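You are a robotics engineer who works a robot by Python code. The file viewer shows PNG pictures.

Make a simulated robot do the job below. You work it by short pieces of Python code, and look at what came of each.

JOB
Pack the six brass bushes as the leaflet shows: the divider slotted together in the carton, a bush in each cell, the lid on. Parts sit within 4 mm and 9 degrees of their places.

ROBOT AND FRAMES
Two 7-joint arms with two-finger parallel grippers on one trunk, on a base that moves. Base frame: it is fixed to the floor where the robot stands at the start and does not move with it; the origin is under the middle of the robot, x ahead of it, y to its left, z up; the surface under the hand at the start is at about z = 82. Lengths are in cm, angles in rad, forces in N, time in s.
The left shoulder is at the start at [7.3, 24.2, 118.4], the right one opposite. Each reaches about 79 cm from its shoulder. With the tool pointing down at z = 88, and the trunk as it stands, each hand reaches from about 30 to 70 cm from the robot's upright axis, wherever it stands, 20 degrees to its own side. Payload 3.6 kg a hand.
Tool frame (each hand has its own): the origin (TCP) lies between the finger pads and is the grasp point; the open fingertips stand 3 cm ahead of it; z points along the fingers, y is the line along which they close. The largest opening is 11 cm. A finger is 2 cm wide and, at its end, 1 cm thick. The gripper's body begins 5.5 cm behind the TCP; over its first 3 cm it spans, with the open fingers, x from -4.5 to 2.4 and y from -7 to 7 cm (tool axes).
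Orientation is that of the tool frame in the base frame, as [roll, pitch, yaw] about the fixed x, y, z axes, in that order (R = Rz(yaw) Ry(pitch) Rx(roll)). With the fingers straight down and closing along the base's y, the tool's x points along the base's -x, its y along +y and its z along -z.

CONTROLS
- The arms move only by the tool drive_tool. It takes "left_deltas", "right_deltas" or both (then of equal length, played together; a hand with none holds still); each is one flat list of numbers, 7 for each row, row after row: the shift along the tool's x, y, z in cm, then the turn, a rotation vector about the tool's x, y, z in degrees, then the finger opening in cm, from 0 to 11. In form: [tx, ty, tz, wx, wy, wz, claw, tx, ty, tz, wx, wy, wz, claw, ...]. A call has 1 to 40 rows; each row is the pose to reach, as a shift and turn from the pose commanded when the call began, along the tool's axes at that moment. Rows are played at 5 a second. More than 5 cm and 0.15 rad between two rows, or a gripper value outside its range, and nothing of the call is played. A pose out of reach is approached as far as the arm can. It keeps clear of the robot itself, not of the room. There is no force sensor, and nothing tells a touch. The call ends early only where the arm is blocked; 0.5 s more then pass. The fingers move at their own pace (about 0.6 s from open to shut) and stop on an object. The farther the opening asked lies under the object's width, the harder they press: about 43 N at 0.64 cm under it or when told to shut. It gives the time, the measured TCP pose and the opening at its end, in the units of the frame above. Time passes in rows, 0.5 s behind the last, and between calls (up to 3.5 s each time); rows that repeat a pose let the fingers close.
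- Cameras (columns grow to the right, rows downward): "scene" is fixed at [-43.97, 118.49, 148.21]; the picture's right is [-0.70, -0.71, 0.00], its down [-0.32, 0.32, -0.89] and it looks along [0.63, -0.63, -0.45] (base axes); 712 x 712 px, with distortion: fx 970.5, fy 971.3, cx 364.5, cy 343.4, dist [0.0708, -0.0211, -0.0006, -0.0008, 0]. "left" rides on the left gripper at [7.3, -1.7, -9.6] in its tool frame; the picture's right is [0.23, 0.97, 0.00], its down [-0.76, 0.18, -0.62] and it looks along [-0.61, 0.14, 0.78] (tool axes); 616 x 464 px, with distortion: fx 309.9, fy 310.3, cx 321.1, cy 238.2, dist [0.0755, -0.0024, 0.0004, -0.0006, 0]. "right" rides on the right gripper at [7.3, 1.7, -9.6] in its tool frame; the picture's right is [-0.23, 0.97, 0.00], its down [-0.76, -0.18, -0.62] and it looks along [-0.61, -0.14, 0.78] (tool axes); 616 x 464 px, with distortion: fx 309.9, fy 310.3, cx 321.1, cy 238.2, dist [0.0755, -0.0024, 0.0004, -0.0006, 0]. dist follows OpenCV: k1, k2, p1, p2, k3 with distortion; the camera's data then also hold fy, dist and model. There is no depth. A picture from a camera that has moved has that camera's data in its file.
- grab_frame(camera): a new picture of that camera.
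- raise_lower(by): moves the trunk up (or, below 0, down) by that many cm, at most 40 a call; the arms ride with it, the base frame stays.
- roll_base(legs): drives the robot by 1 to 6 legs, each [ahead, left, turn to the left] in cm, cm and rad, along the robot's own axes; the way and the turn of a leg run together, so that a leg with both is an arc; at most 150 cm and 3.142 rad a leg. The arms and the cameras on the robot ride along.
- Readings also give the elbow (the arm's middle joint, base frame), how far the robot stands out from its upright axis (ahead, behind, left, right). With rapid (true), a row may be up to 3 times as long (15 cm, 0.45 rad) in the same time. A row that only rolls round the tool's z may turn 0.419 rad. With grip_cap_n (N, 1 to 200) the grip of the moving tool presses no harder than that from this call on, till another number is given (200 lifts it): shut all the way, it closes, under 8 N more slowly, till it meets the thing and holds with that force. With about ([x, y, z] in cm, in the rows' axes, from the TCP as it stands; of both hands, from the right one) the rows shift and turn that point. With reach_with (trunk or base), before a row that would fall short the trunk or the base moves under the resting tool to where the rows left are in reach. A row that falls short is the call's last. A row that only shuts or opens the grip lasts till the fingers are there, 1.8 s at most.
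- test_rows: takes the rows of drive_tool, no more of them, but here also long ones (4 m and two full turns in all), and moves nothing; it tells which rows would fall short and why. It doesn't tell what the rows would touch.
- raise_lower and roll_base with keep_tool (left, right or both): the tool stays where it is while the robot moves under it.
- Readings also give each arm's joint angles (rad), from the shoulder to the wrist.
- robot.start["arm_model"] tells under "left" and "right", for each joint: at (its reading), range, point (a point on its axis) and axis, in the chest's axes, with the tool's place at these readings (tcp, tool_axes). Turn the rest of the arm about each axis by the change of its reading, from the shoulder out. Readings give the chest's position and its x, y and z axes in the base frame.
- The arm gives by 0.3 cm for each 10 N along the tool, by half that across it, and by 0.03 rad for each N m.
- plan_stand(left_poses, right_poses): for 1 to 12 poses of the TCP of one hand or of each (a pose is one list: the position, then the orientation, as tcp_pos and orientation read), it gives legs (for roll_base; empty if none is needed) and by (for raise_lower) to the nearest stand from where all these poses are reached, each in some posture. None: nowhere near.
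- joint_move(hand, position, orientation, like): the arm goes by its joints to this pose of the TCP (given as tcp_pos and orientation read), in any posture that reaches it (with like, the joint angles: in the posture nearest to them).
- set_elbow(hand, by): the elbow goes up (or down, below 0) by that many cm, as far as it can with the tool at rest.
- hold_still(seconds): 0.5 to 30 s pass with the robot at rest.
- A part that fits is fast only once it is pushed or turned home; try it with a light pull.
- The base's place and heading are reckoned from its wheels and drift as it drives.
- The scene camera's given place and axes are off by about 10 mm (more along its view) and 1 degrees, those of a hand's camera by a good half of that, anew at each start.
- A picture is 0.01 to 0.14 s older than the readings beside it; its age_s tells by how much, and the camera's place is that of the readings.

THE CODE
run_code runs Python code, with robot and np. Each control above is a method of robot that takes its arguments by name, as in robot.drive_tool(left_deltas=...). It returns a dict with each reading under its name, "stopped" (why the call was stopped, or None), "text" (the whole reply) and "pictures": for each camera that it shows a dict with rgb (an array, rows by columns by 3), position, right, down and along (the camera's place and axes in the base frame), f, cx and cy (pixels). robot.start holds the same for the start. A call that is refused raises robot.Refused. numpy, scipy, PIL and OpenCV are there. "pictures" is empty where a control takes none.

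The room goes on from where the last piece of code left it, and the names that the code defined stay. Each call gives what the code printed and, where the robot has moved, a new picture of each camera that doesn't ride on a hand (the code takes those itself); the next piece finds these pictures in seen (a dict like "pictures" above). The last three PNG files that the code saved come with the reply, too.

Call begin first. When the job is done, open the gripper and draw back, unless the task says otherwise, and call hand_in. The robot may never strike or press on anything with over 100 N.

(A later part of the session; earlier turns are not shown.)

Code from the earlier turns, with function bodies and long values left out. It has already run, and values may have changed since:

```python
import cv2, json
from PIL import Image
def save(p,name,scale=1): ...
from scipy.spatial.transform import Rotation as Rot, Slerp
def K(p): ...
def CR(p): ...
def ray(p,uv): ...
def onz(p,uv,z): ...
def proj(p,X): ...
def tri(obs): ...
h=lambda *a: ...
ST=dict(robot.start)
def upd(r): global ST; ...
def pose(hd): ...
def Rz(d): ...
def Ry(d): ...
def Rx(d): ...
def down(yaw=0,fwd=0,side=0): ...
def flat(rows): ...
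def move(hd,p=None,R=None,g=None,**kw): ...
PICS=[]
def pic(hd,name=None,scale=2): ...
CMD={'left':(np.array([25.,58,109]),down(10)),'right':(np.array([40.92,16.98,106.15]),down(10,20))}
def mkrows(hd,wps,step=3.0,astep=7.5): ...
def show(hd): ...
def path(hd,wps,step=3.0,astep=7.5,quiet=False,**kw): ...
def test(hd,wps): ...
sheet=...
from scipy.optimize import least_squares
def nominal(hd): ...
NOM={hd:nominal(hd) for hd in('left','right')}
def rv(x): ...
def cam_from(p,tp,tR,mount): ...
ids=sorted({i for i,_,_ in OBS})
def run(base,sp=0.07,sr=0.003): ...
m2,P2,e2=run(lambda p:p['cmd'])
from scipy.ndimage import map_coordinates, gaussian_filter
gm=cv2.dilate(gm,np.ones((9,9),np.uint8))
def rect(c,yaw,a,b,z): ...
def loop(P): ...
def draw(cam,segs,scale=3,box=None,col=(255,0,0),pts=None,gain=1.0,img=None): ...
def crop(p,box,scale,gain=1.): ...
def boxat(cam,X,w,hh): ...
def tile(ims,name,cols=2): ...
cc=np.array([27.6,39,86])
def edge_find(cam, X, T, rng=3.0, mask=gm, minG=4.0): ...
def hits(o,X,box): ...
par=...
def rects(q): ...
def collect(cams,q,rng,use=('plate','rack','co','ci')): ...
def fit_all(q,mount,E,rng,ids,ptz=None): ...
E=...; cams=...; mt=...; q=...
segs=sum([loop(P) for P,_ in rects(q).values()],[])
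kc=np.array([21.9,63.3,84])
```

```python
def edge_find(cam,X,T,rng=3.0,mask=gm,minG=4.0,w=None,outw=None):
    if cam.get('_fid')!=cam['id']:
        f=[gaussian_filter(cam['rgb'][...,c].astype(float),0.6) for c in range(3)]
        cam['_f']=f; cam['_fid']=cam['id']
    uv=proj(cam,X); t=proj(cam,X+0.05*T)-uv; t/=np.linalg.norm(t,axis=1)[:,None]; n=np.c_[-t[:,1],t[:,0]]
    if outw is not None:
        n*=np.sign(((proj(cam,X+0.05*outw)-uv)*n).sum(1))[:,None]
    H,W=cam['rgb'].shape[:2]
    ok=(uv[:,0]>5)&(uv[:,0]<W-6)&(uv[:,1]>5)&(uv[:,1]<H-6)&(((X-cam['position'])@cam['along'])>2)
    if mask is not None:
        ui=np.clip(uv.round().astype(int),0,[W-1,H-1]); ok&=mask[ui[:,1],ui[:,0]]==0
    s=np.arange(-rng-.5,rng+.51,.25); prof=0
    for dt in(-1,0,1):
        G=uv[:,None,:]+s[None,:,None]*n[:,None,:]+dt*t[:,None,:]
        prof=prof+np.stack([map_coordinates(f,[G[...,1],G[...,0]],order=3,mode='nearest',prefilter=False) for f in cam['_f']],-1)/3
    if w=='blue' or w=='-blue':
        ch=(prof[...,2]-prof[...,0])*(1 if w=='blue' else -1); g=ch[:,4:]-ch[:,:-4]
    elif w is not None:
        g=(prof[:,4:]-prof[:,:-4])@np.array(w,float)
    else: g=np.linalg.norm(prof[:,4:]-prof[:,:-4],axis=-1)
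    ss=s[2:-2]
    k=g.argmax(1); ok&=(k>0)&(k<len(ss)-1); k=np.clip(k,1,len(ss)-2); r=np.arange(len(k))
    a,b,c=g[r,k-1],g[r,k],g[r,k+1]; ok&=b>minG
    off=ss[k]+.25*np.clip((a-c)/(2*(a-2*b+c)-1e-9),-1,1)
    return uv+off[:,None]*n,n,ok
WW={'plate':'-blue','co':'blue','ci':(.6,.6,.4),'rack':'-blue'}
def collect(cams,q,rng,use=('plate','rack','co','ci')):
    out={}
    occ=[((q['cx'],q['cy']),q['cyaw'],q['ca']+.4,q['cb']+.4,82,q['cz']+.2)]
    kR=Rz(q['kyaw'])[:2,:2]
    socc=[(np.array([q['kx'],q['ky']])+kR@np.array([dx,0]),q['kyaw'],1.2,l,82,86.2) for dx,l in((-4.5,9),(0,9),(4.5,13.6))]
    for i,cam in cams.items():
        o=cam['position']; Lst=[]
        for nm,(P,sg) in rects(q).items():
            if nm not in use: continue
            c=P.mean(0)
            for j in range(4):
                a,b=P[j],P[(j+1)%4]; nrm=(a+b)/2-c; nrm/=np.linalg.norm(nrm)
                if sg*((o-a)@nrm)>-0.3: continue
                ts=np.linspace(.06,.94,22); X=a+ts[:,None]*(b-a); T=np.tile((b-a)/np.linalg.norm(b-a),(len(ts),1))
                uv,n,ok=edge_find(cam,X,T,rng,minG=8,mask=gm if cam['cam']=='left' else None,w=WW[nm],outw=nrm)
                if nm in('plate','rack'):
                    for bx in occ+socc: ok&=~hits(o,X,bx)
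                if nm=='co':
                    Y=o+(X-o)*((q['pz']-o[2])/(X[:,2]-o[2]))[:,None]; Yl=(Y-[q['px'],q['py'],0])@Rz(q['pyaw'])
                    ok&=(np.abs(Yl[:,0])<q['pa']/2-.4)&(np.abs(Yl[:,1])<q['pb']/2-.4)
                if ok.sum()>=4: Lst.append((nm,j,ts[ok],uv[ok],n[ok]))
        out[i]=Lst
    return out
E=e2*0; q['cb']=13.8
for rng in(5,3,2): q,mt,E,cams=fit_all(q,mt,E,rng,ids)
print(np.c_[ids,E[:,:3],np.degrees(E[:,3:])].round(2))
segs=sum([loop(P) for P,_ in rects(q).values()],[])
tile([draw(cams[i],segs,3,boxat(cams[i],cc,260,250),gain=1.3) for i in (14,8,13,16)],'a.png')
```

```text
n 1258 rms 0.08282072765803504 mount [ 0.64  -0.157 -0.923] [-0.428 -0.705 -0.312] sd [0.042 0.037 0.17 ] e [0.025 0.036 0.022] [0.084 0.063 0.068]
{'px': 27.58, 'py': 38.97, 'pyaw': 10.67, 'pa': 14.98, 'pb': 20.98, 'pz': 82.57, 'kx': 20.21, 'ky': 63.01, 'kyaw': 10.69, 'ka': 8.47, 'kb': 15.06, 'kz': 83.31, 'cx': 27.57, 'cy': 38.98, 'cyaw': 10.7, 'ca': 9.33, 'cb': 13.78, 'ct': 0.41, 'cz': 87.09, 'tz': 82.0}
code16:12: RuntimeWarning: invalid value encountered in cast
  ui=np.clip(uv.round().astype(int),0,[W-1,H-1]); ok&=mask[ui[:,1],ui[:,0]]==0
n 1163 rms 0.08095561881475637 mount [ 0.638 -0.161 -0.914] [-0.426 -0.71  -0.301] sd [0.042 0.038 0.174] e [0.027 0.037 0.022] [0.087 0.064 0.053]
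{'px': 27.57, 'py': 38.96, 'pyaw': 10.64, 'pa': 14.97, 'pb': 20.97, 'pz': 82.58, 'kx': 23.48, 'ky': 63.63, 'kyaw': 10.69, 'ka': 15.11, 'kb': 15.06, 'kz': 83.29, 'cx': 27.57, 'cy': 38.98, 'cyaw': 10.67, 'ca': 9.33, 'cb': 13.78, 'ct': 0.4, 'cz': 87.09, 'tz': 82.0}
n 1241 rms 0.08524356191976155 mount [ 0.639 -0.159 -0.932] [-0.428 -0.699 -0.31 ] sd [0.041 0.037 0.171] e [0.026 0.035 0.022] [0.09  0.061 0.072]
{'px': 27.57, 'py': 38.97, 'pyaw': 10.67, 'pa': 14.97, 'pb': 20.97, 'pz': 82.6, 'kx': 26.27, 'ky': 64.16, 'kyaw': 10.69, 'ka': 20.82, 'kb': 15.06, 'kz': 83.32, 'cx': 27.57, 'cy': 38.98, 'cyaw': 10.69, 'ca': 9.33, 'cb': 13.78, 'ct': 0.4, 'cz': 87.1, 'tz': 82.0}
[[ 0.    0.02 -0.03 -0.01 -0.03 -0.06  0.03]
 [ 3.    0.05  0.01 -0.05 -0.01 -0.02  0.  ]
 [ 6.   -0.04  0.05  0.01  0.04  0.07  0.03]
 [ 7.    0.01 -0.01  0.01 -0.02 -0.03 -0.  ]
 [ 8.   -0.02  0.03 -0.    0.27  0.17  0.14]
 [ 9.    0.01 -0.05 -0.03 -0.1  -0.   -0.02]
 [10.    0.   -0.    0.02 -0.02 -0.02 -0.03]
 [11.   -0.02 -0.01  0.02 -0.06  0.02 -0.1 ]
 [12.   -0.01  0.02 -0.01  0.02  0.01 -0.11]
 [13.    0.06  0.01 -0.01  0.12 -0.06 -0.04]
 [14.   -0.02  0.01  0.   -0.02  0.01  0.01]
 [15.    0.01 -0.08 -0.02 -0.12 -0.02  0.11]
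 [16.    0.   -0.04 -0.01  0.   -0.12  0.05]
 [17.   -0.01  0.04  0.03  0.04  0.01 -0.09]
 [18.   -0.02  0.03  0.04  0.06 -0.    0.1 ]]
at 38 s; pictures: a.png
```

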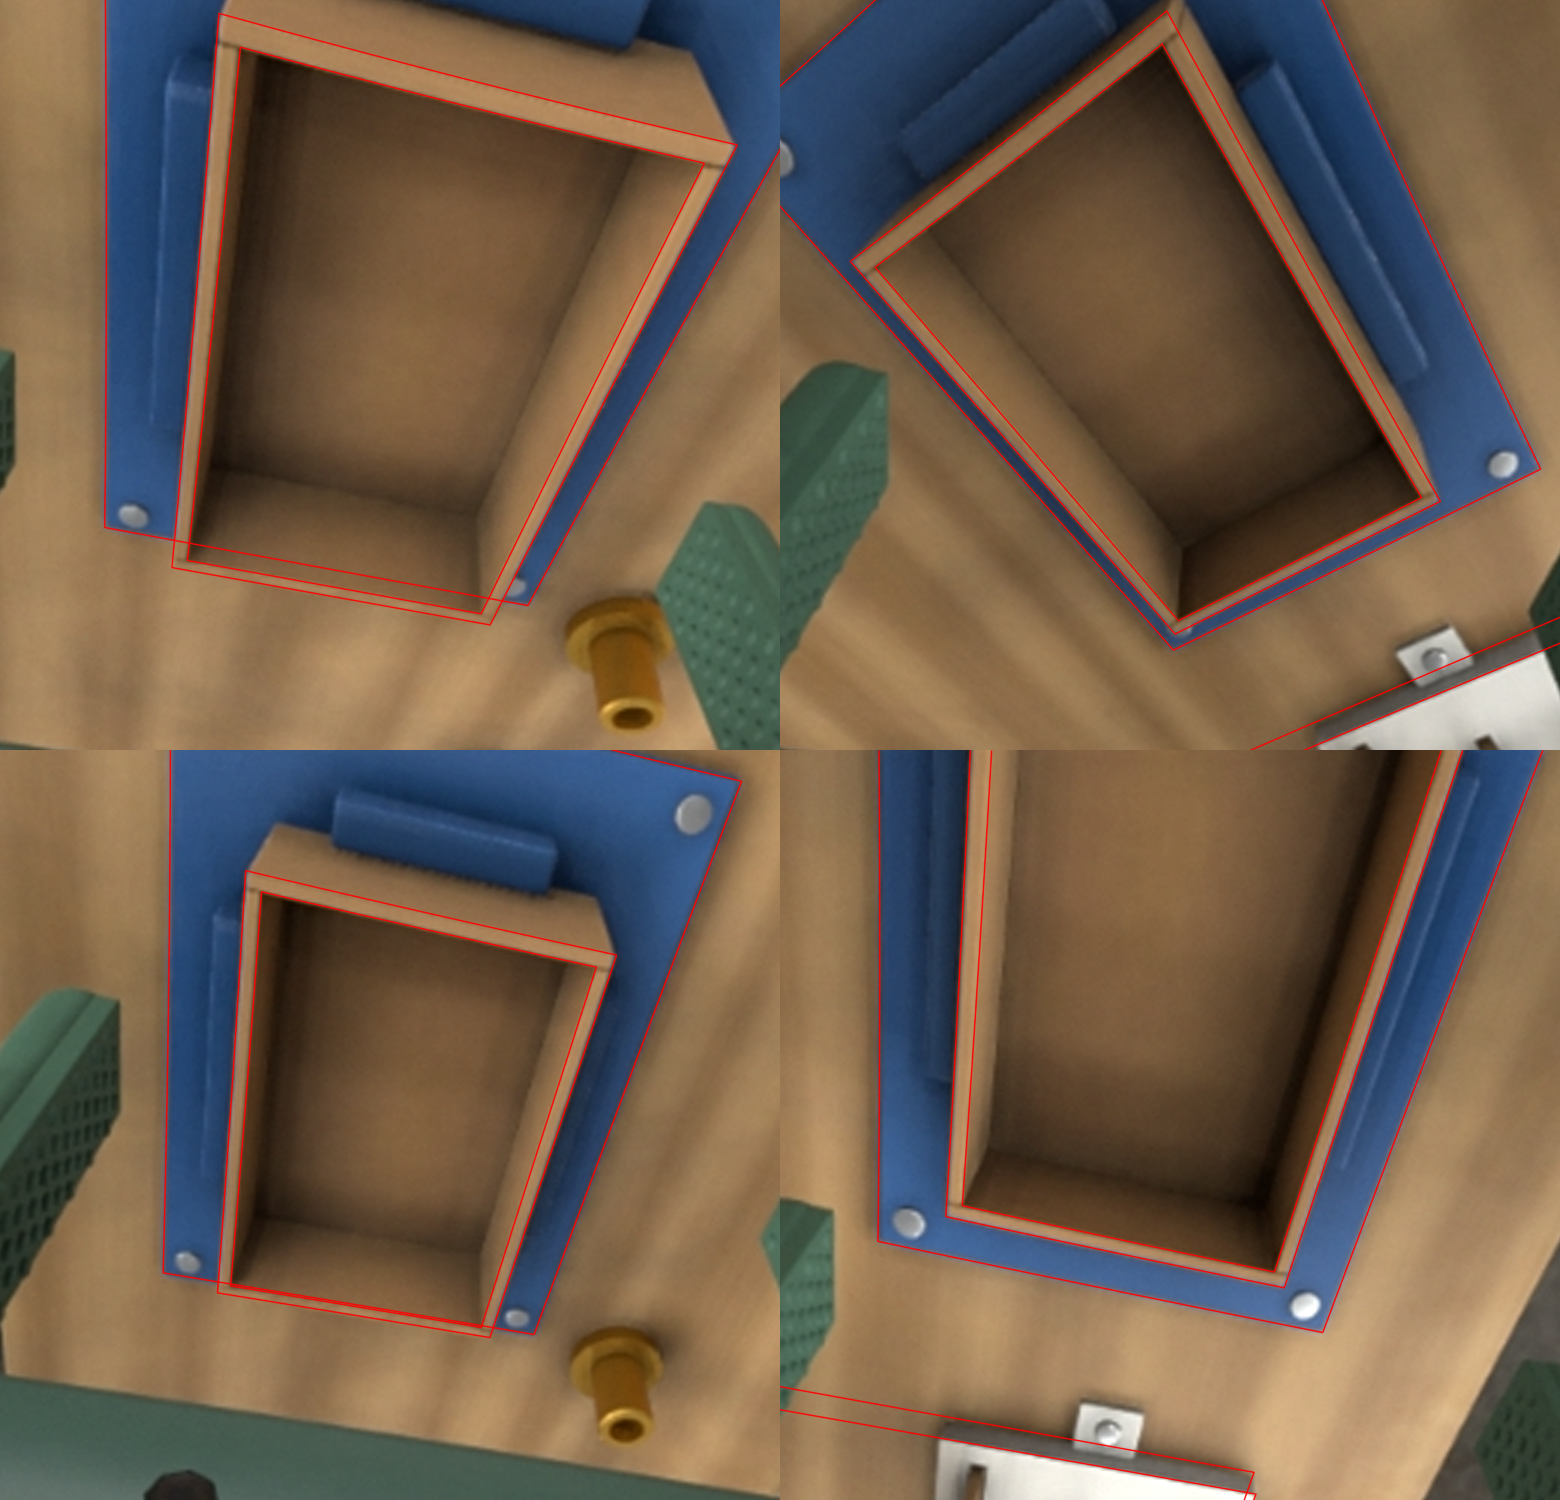

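```python
from scipy.spatial import ConvexHull
YAW=10.69; RT=Rz(YAW)
near=np.array([q['kx'],q['ky']])-RT[:2,0]*q['ka']/2
q['ka']=12.05; q['kx'],q['ky']=near+RT[:2,0]*q['ka']/2
print(q['kx'],q['ky'])
KC=np.array([q['kx'],q['ky'],0]); CC=np.array([q['cx'],q['cy'],0])
def strip_v(s,z0=None):
    # s: dx,dy (rack frame, at rack top), yaw, lean, L, ztop, t, ch
    dx,dy,yw,ln,L_,zt,t,ch=s; z0=q['kz']; H=zt-z0
    prof=[(-L_/2,0),(-L_/2,H-ch),(-L_/2+ch,H),(L_/2-ch,H),(L_/2,H-ch),(L_/2,0)]
    V=np.array([(sx*t/2,y,z) for sx in(-1,1) for y,z in prof])
    return (V@(Rz(yw)@Ry(ln)).T+[dx,dy,z0])@RT.T+KC
def sil_collect(cam,V,rng,w,okfun,minG=8,mask=gm,dens=0.25,skip=None):
    uv=proj(cam,V); hv=ConvexHull(uv).vertices; c=V.mean(0); out=[]
    for a,b in zip(hv,np.roll(hv,-1)):
        if skip is not None and skip(a,b): continue
        ln=np.linalg.norm(uv[a]-uv[b])
        if ln<3: continue
        nn=int(np.clip(ln/4,1,20)); ts=(np.arange(nn)+.5)/nn; X=V[a]+ts[:,None]*(V[b]-V[a]); T=(V[b]-V[a])/np.linalg.norm(V[b]-V[a])
        ow=np.cross(T,V[a]-cam['position']); ow/=np.linalg.norm(ow); ow*=np.sign(ow@(V[a]-c))
        m,n,ok=edge_find(cam,X,np.tile(T,(nn,1)),rng,mask=mask,minG=minG,w=w,outw=ow)
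        ok&=okfun(cam,X)
        for k in np.where(ok)[0]: out.append((a,b,ts[k],m[k],n[k]))
    return out
def sil_res(cam,V,M):
    if not M: return np.zeros(0)
    a=np.array([m[0] for m in M]);b=np.array([m[1] for m in M]);t=np.array([m[2] for m in M])
    X=V[a]+t[:,None]*(V[b]-V[a])
    return ((proj(cam,X)-np.array([m[3] for m in M]))*np.array([m[4] for m in M])).sum(1)
def onrack(cam,X):
    o=cam['position']; Y=o+(X-o)*((q['kz']-o[2])/(X[:,2]-o[2]))[:,None]; Yl=(Y-KC)@RT
    return (np.abs(Yl[:,0])<5.8)&(np.abs(Yl[:,1])<7.3)&(X[:,2]>q['kz']+.5)
def sil_segs(cam,V):
    hv=ConvexHull(proj(cam,V)).vertices; return [(V[a],V[b]) for a,b in zip(hv,np.roll(hv,-1))]
# initial from points
def cp(x,y,box,s): return ((x+.5)/s-.5+box[0],(y+.5)/s-.5+box[1])
b18=(160,0);b12=(230,0)
for nm,a,b in [('s1 right top',(503,376),(217,909)),('s2 right top',(497,730),(558,978))]:
    X,e=tri([(cams[18],cp(*a,b18,5)),(cams[12],cp(*b,b12,6))]); print(nm,(X-KC)@RT,e)
for nm,a,b in [('s1 left top',(1262,560),(288,135)),('s2 left top',(1104,858),(724,255)),('L left top',(1140,1085),(1232,100))]:
    X,e=tri([(cams[18],cp(*a,b18,5)),(cams[12],cp(*b,b12,6))]); print(nm,(X-KC)@RT,e)
print((onz(cams[18],[cp(*a,b18,5) for a in[(495,170),(1310,383),(487,557),(1147,709),(330,778),(1170,951)]],q['kz'])-KC)@RT)
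```

```text
21.967480020200412 63.34473163209841
s1 right top [-4.31  -3.928 85.68 ] [0.075, 0.075]
s2 right top [ 0.144 -3.871 85.747] [0.058, 0.058]
s1 left top [-4.32   4.04  85.594] [0.008, 0.008]
s2 left top [ 0.167  4.033 85.627] [0.014, 0.014]
L left top [ 4.595  6.235 85.734] [0.039, 0.039]
[[-4.882 -4.368 83.317]
 [-4.895  4.423 83.317]
 [-0.357 -4.398 83.317]
 [-0.356  4.439 83.317]
 [ 4.164 -6.651 83.317]
 [ 4.11   6.64  83.317]]
at 38 s; pictures: none, as the robot has not moved
```

```python
SS={'s1':[-4.5,0.03,0,0,8.4,85.6,.4,.3],'s2':[0,0.03,0,0,8.4,85.6,.4,.3],'L':[4.5,0,0,0,12.9,85.6,.4,.3]}
rid=[3,6,9,10,11,12,15,17,18,0]
for nm in SS:
    s=np.array(SS[nm],float)
    for rng in(4,2.5,2):
        V=strip_v(s)
        M={i:sil_collect(cams[i],V,rng,'blue',onrack,skip=lambda a,b:(a%6 in(0,5)) and (b%6 in(0,5))) for i in rid}
        f=lambda x:np.concatenate([sil_res(cams[i],strip_v(x),M[i])/.3 for i in rid]+[(x-np.array(SS[nm]))/np.array([1,1,3,5,1,1,.1,.1])])
        so=least_squares(f,s,loss='soft_l1'); s=so.x
    print(nm,s,'rms',np.sqrt(np.mean(so.fun**2))*.3,len(so.fun),np.sqrt(np.diag(np.linalg.inv(so.jac.T@so.jac)))); SS[nm]=s
tile([draw(cams[i],sum([sil_segs(cams[i],strip_v(s)) for s in SS.values()],[]),3,boxat(cams[i],kc,260,250),gain=1.) for i in (18,12,11,17)],'b.png')
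```

```text
s1 [-4.541  0.025  0.09   1.016  8.379 85.609  0.413  0.314] rms 0.5108857796340781 220 [0.02  0.006 0.041 0.513 0.014 0.008 0.005 0.021]
s2 [ 0.032  0.014  0.064 -0.808  8.358 85.653  0.411  0.317] rms 0.46056569589797763 266 [0.017 0.007 0.045 0.435 0.017 0.008 0.006 0.022]
L [ 4.429 -0.002  0.136  3.01  12.838 85.744  0.267  0.374] rms 0.38831891894091614 159 [0.032 0.007 0.046 1.128 0.017 0.046 0.031 0.033]
at 38 s; pictures: b.png
```

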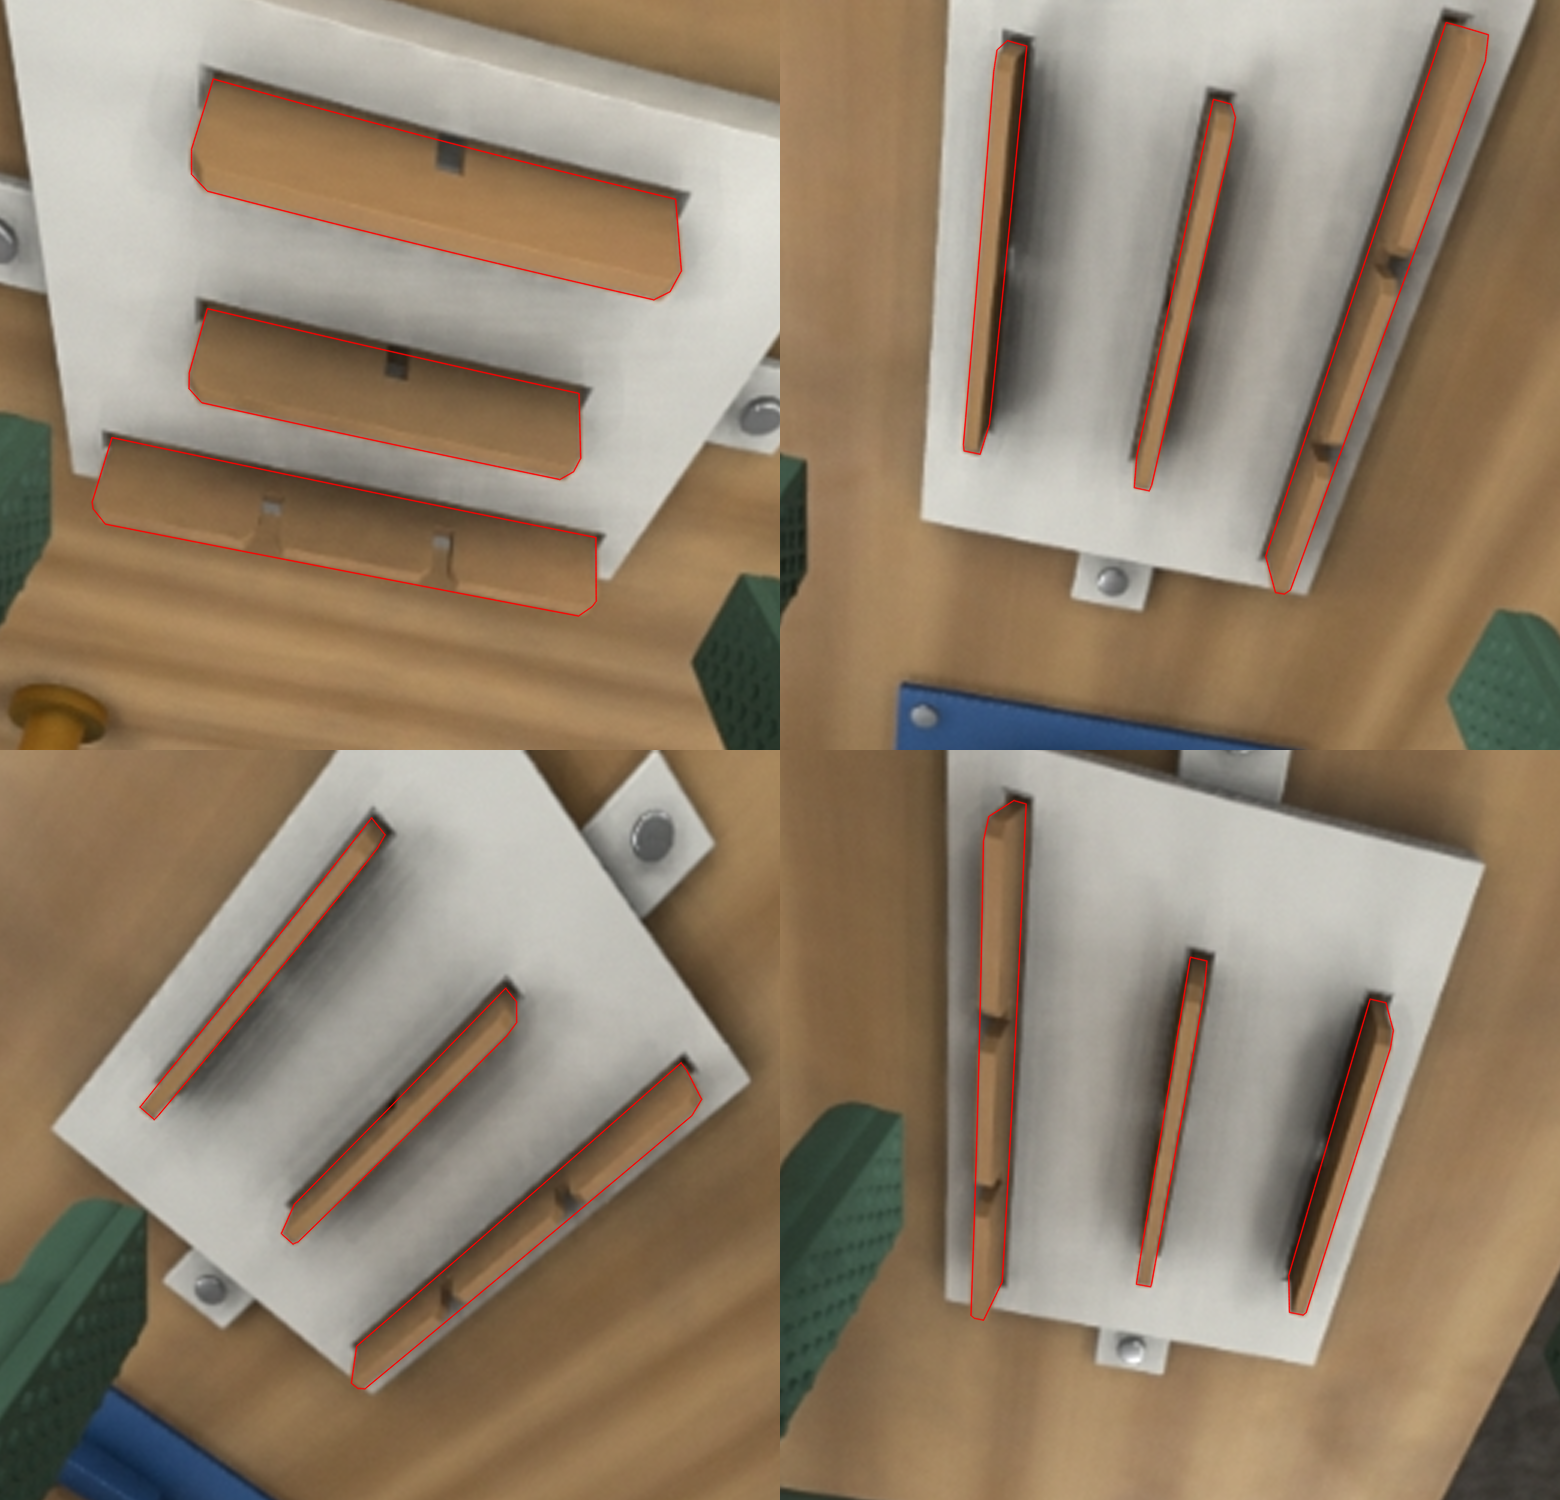

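```python
MOUNT={'left':mt}
bA=np.array([40.2,29.9,84]); bB=np.array([45,56.5,84])
ims=[]
for i,X in [(8,bA),(14,bA),(13,bA),(0,bA),(9,bB),(12,bB),(16,bB),(18,bB),(7,bB)]:
    bx=boxat(cams[i],X,90,90); print(i,bx); ims.append(crop(cams[i],bx,6,1.2))
tile(ims,'a.png',3)
```

```text
8 (63, 48, 153, 138)
14 (362, 212, 452, 302)
13 (326, 235, 416, 325)
0 (115, 80, 205, 170)
9 (0, 112, 90, 202)
12 (464, 212, 554, 302)
16 (26, 128, 116, 218)
18 (150, 211, 240, 301)
7 (449, 178, 539, 268)
at 38 s; pictures: a.png
```

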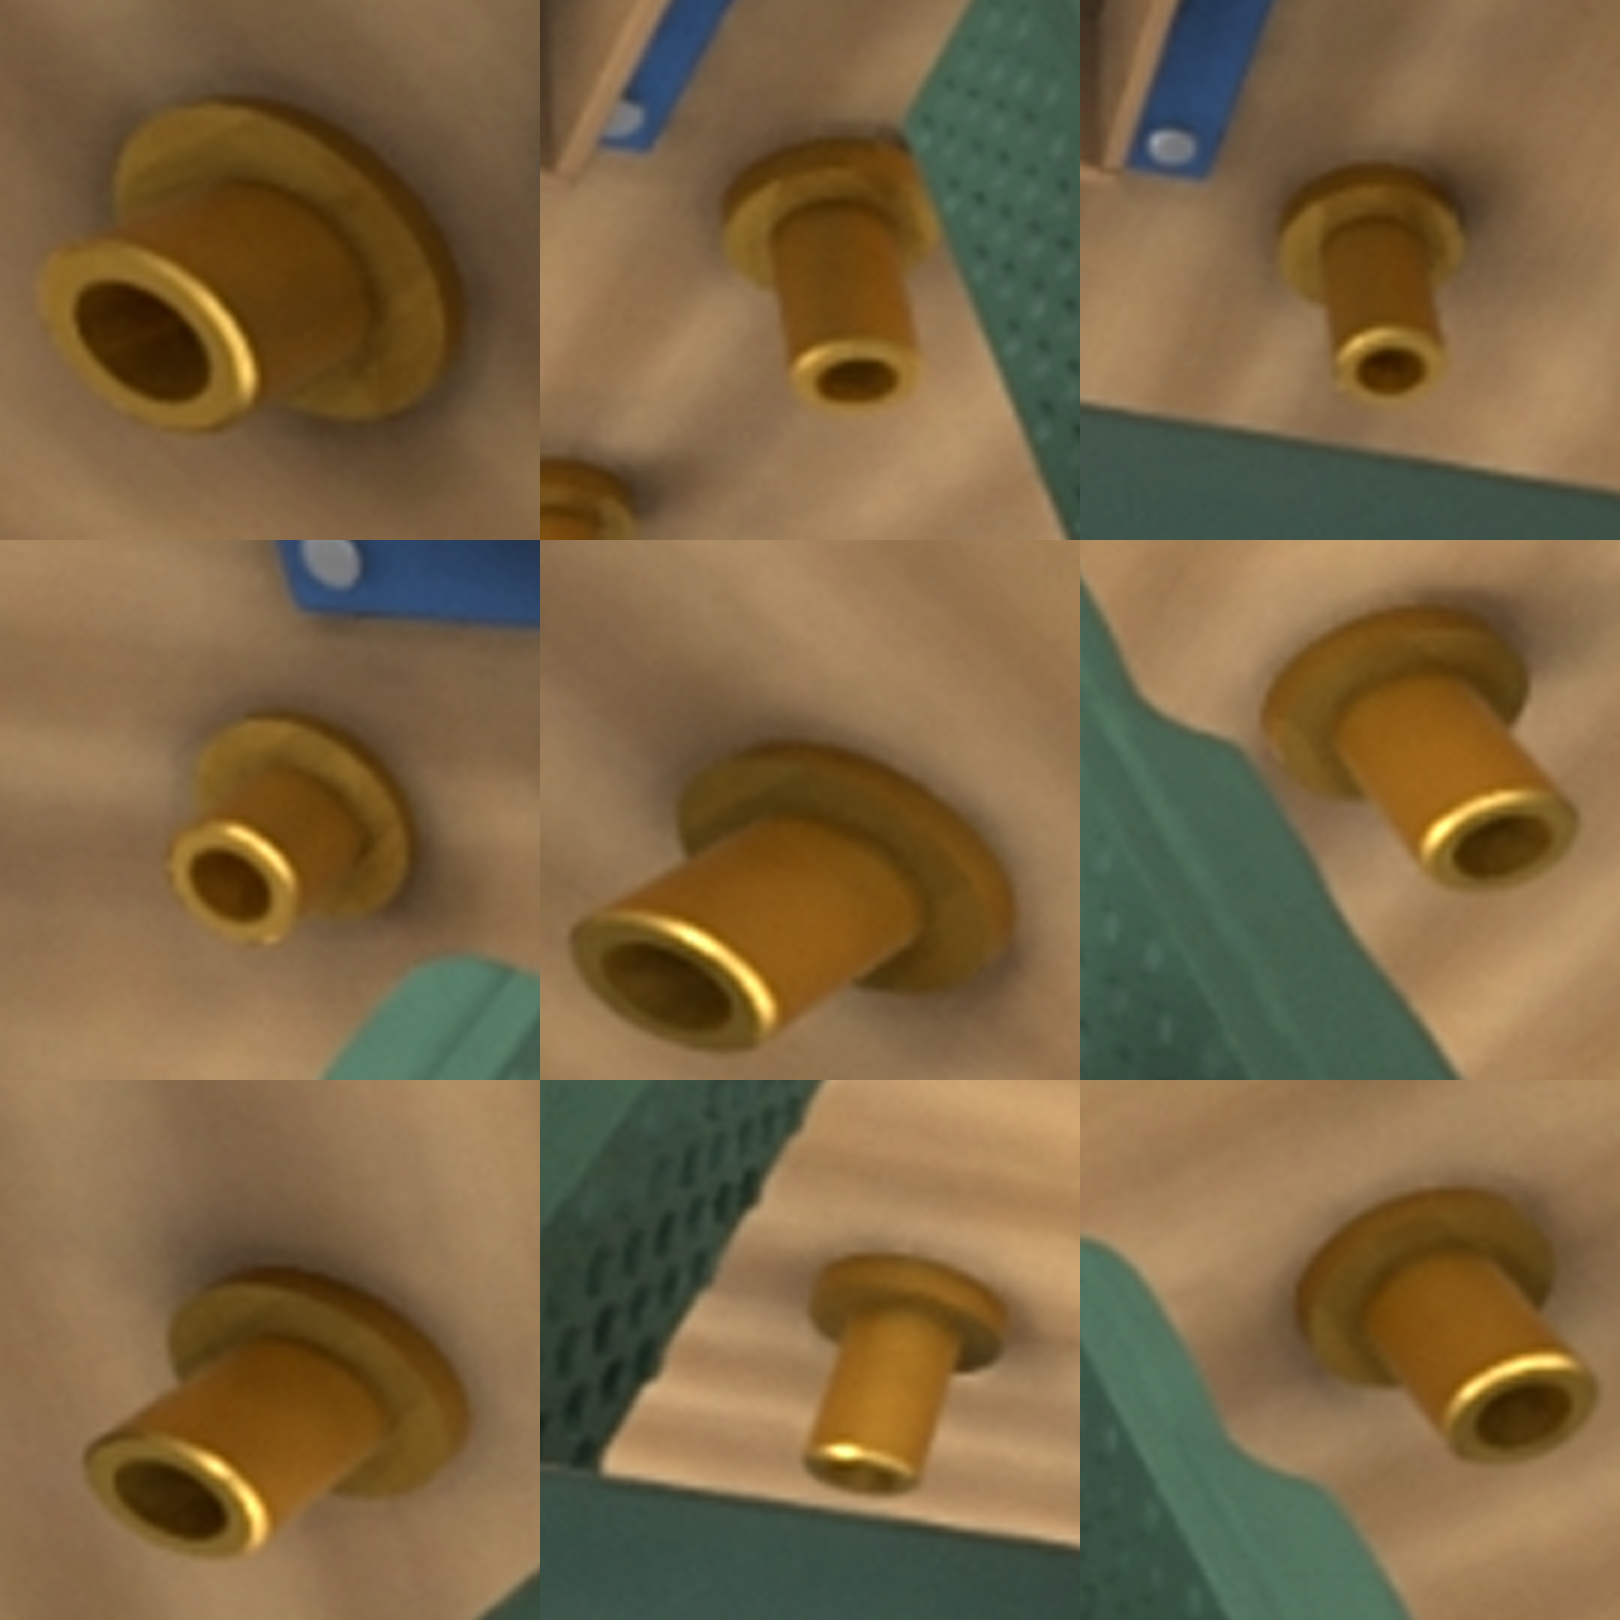

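```python
ang=np.linspace(0,2*np.pi,24,endpoint=False); CIR=np.c_[np.cos(ang),np.sin(ang),0*ang]/np.cos(np.pi/24)**.67
def bush_v(xy,d):
    z0,rf,hf,rt,H=d; c=np.array([xy[0],xy[1],z0])
    return [np.vstack([c+CIR*rf,c+CIR*rf+[0,0,hf]]),np.vstack([c+CIR*rt+[0,0,hf],c+CIR*rt+[0,0,H-.1],c+CIR*(rt-.1)+[0,0,H]])]
def bush_collect(cam,xy,d,rng,mask=gm):
    Vs=bush_v(xy,d); out=[]
    for k in(0,1):
        uvo=proj(cam,Vs[1-k]).astype(np.float32); hull=cv2.convexHull(uvo)
        okf=lambda cam,X:np.array([cv2.pointPolygonTest(hull,(float(u),float(v)),True)<-2 for u,v in proj(cam,X)])
        uv=proj(cam,Vs[k]); V=Vs[k]; hv=ConvexHull(uv).vertices; c=V.mean(0); A=[];B=[];TT=[]
        for a,b in zip(hv,np.roll(hv,-1)):
            ln=np.linalg.norm(uv[a]-uv[b])
            if ln<1.2: continue
            nn=int(np.clip(ln/3,1,20))
            for t in (np.arange(nn)+.5)/nn: A.append(a);B.append(b);TT.append(t)
        A=np.array(A);B=np.array(B);TT=np.array(TT); X=V[A]+TT[:,None]*(V[B]-V[A]); T=V[B]-V[A]; T/=np.linalg.norm(T,axis=1)[:,None]
        ow=np.cross(T,X-cam['position']); ow/=np.linalg.norm(ow,axis=1)[:,None]; ow*=np.sign(((X-c)*ow).sum(1))[:,None]
        m,n,ok=edge_find(cam,X,T,rng,mask=mask,minG=5,w=(-.3,0,1),outw=ow); ok&=okf(cam,X)
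        out.append([(A[j],B[j],TT[j],m[j],n[j]) for j in np.where(ok)[0]])
    return out
tA=tri([(cams[8],cp(143,340,(63,48),6)),(cams[14],cp(857-540,378,(362,212),6)),(cams[13],cp(1391-1080,370,(326,235),6)),(cams[0],cp(230,882-540,(115,80),6))])
tB=tri([(cams[9],cp(667-540,988-540,(0,112),6)),(cams[12],cp(1502-1080,843-540,(464,212),6)),(cams[16],cp(170,1500-1080,(26,128),6)),(cams[7],cp(1523-1080,1413-1080,(449,178),6))])
print(tA,tB)
x=np.r_[tA[0][:2],tB[0][:2],82.1,1.7,.5,.9,tA[0][2]-82.1]
grp=[(0,[8,14,13,0,7]),(2,[9,12,16,18,7,0,3])]
for rng in(4,3,2):
    M={(j,i):bush_collect(cams[i],x[j:j+2],x[4:],rng) for j,il in grp for i in il}
    f=lambda x:np.concatenate([sil_res(cams[i],V,Mk)/.3 for (j,i),MM in M.items() for V,Mk in zip(bush_v(x[j:j+2],x[4:]),MM)])
    so=least_squares(f,x,loss='soft_l1'); x=so.x; print(x,np.sqrt(np.mean(so.fun**2))*.3,len(so.fun))
BD=x[4:].copy(); BUSH={'A':x[:2].copy(),'B':x[2:4].copy()}
tile([draw(cams[i],sum([sil_segs(cams[i],V) for V in bush_v(BUSH[k],BD)],[]),6,boxat(cams[i],np.r_[BUSH[k],84],90,90),gain=1.2) for i,k in [(8,'A'),(14,'A'),(0,'A'),(9,'B'),(12,'B'),(18,'B')]],'a.png',3)
```

```text
(array([40.726, 29.893, 86.14 ]), [0.002, 0.049, 0.066, 0.055]) (array([45.284, 58.004, 86.117]), [0.121, 0.073, 0.02, 0.043])
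[40.718 29.917 45.264 57.971 82.262  1.881  0.676  1.065  3.829] 0.8636160268639237 427
[40.714 29.921 45.256 57.959 82.282  1.889  0.665  1.082  3.82 ] 0.6993847554825304 423
[40.723 29.919 45.25  57.959 82.283  1.892  0.66   1.083  3.836] 0.5659490300342396 414
at 38 s; pictures: a.png
```

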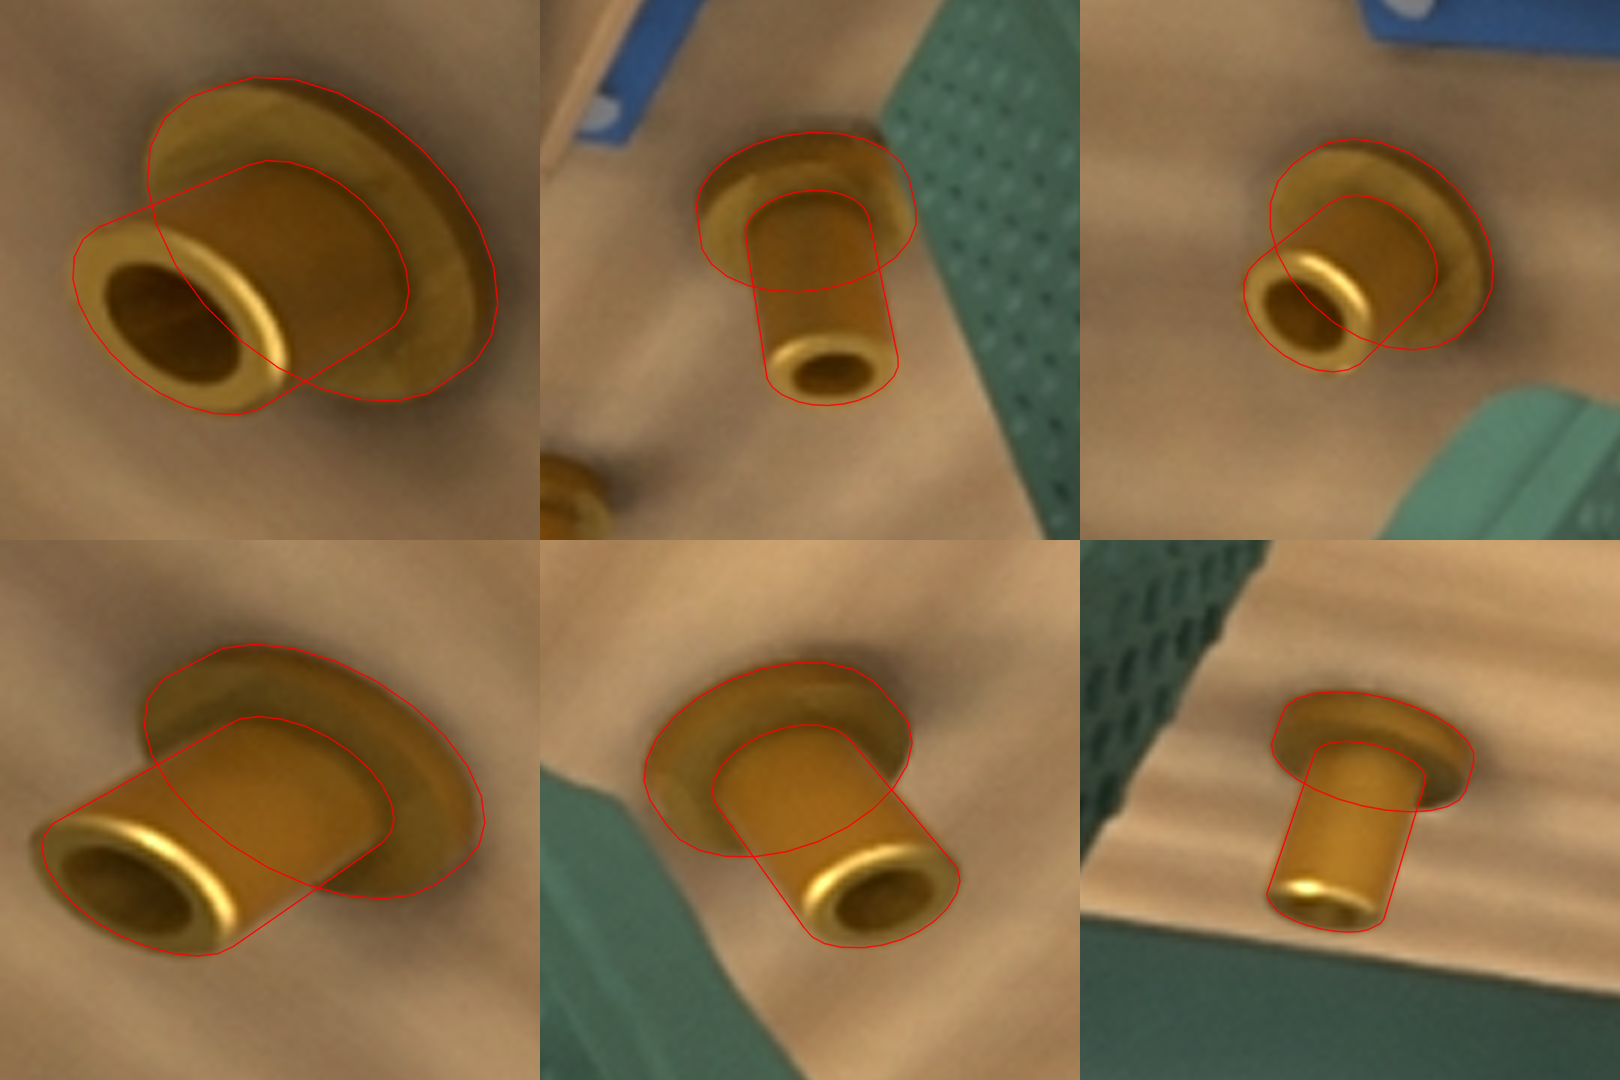

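```python
def KW(x,y,z): return KC+RT@np.array([x,y,0.])+[0,0,z]
def CW(x,y,z): return CC+RT@np.array([x,y,0.])+[0,0,z]
def lp(name=None,scale=2,hd='left'):
    p=pic(hd); p['cmd']=CMD[hd]; p['gap']=ST[hd+'_finger_gap']
    c=cam_from(p,*CMD[hd],MOUNT[hd]); cams[p['id']]=c
    if name: save(p,name,scale)
    return c
RA=down(YAW-90)
path('left',[(KW(-2.25,6,97),down(10)),(KW(-2.25,6,94),RA)])
F={}
for g in(11,6,2.2,0):
    path('left',[(None,None,g),(None,None,g)]); F[g]=lp()
sheet(list(F.values()),'a.png',1.25)
```

```text
left t 41.2 p [18.55 68.76 93.99] rpy [ -0.03   0.06 -79.68] gap 11.0 | err [-0.09 -0.06 -0.01] [ 0.05  0.04 -0.37] q [ 1.16  1.82 -1.81  1.42  2.12 -1.05 -1.62]
left t 41.6 p [18.59 68.78 93.94] rpy [ -0.03   0.11 -79.5 ] gap 11.0 | err [-0.05 -0.04 -0.06] [ 0.11  0.05 -0.19] q [ 1.16  1.82 -1.81  1.42  2.12 -1.04 -1.62]
pic 19 left
left t 42.6 p [18.59 68.76 93.99] rpy [ -0.03   0.11 -79.5 ] gap 6.0 | err [-0.05 -0.06 -0.01] [ 0.11  0.05 -0.19] q [ 1.16  1.82 -1.81  1.42  2.12 -1.05 -1.61]
pic 20 left
left t 43.4 p [18.6  68.83 93.87] rpy [ -0.15   0.11 -79.5 ] gap 2.21 | err [-0.04  0.01 -0.13] [ 0.09  0.17 -0.19] q [ 1.16  1.82 -1.81  1.42  2.12 -1.05 -1.62]
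pic 21 left
left t 44.2 p [18.69 68.86 94.09] rpy [ -0.15   0.11 -79.5 ] gap 0.0 | err [0.05 0.04 0.09] [ 0.09  0.17 -0.19] q [ 1.16  1.82 -1.81  1.42  2.12 -1.05 -1.61]
pic 22 left
at 44 s; pictures: scene, a.png
```

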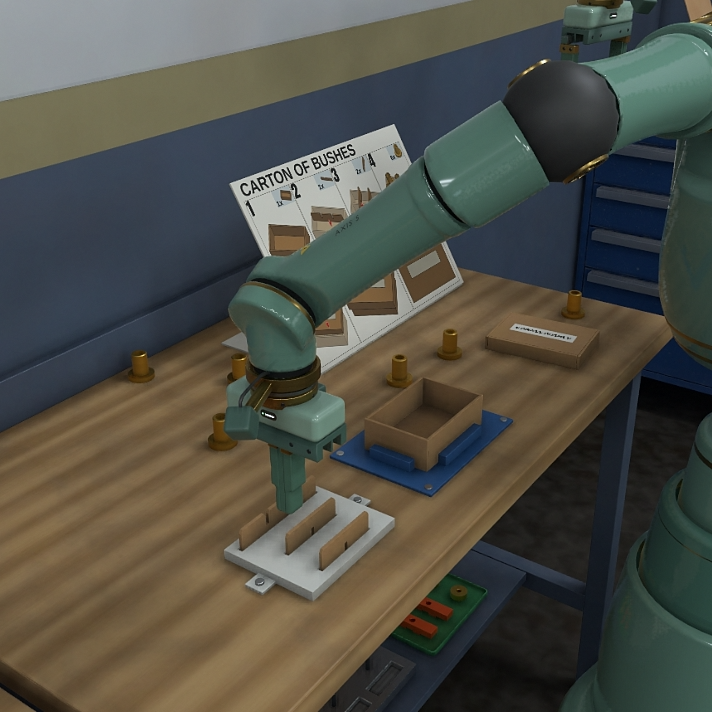

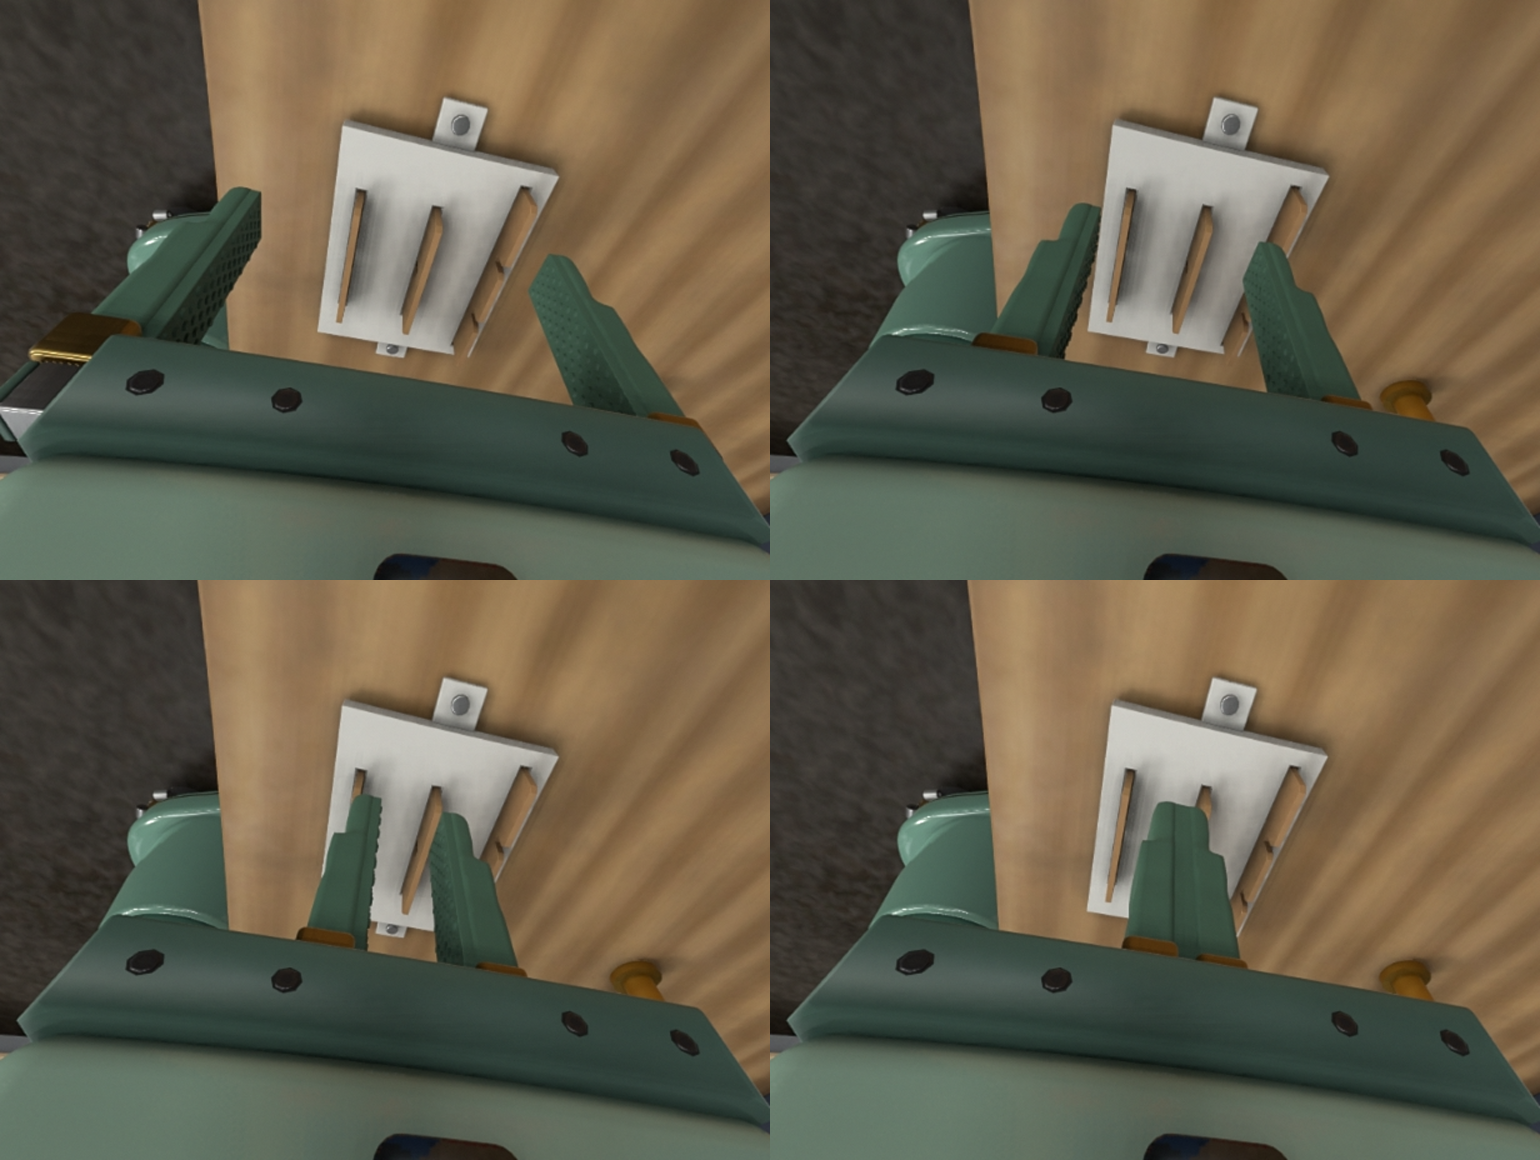

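```python
def toolcam(c):
    return cam_from(c,np.zeros(3),np.eye(3),MOUNT[c['cam']])
def fsegs(g,zt=3.):
    S=[]
    for s in(-1,1):
        P=np.array([(-1,s*g/2,zt),(1,s*g/2,zt),(1,s*(g/2+1),zt),(-1,s*(g/2+1),zt)])
        S+=loop(P)+[(a,a-[0,0,5]) for a in P[:3]]
    return S
tile([draw(toolcam(F[11]),fsegs(11),6,(130,130,250,260),gain=1.5),draw(toolcam(F[11]),fsegs(11),6,(400,180,520,310),gain=1.5),
      draw(toolcam(F[2.2]),fsegs(2.2),6,(265,150,385,280),gain=1.5),draw(toolcam(F[0]),fsegs(0),6,(265,150,385,280),gain=1.5)],'a.png')
print(onz(toolcam(F[11]),(np.array([(417,308),(416,378),(880,407),(846,466)])+.5)/2-.5,3.0))
```

```text
[[ 0.842 -5.643  3.   ]
 [-1.024 -5.678  3.   ]
 [ 0.848  5.774  3.   ]
 [-1.095  5.758  3.   ]]
at 44 s; pictures: a.png
```

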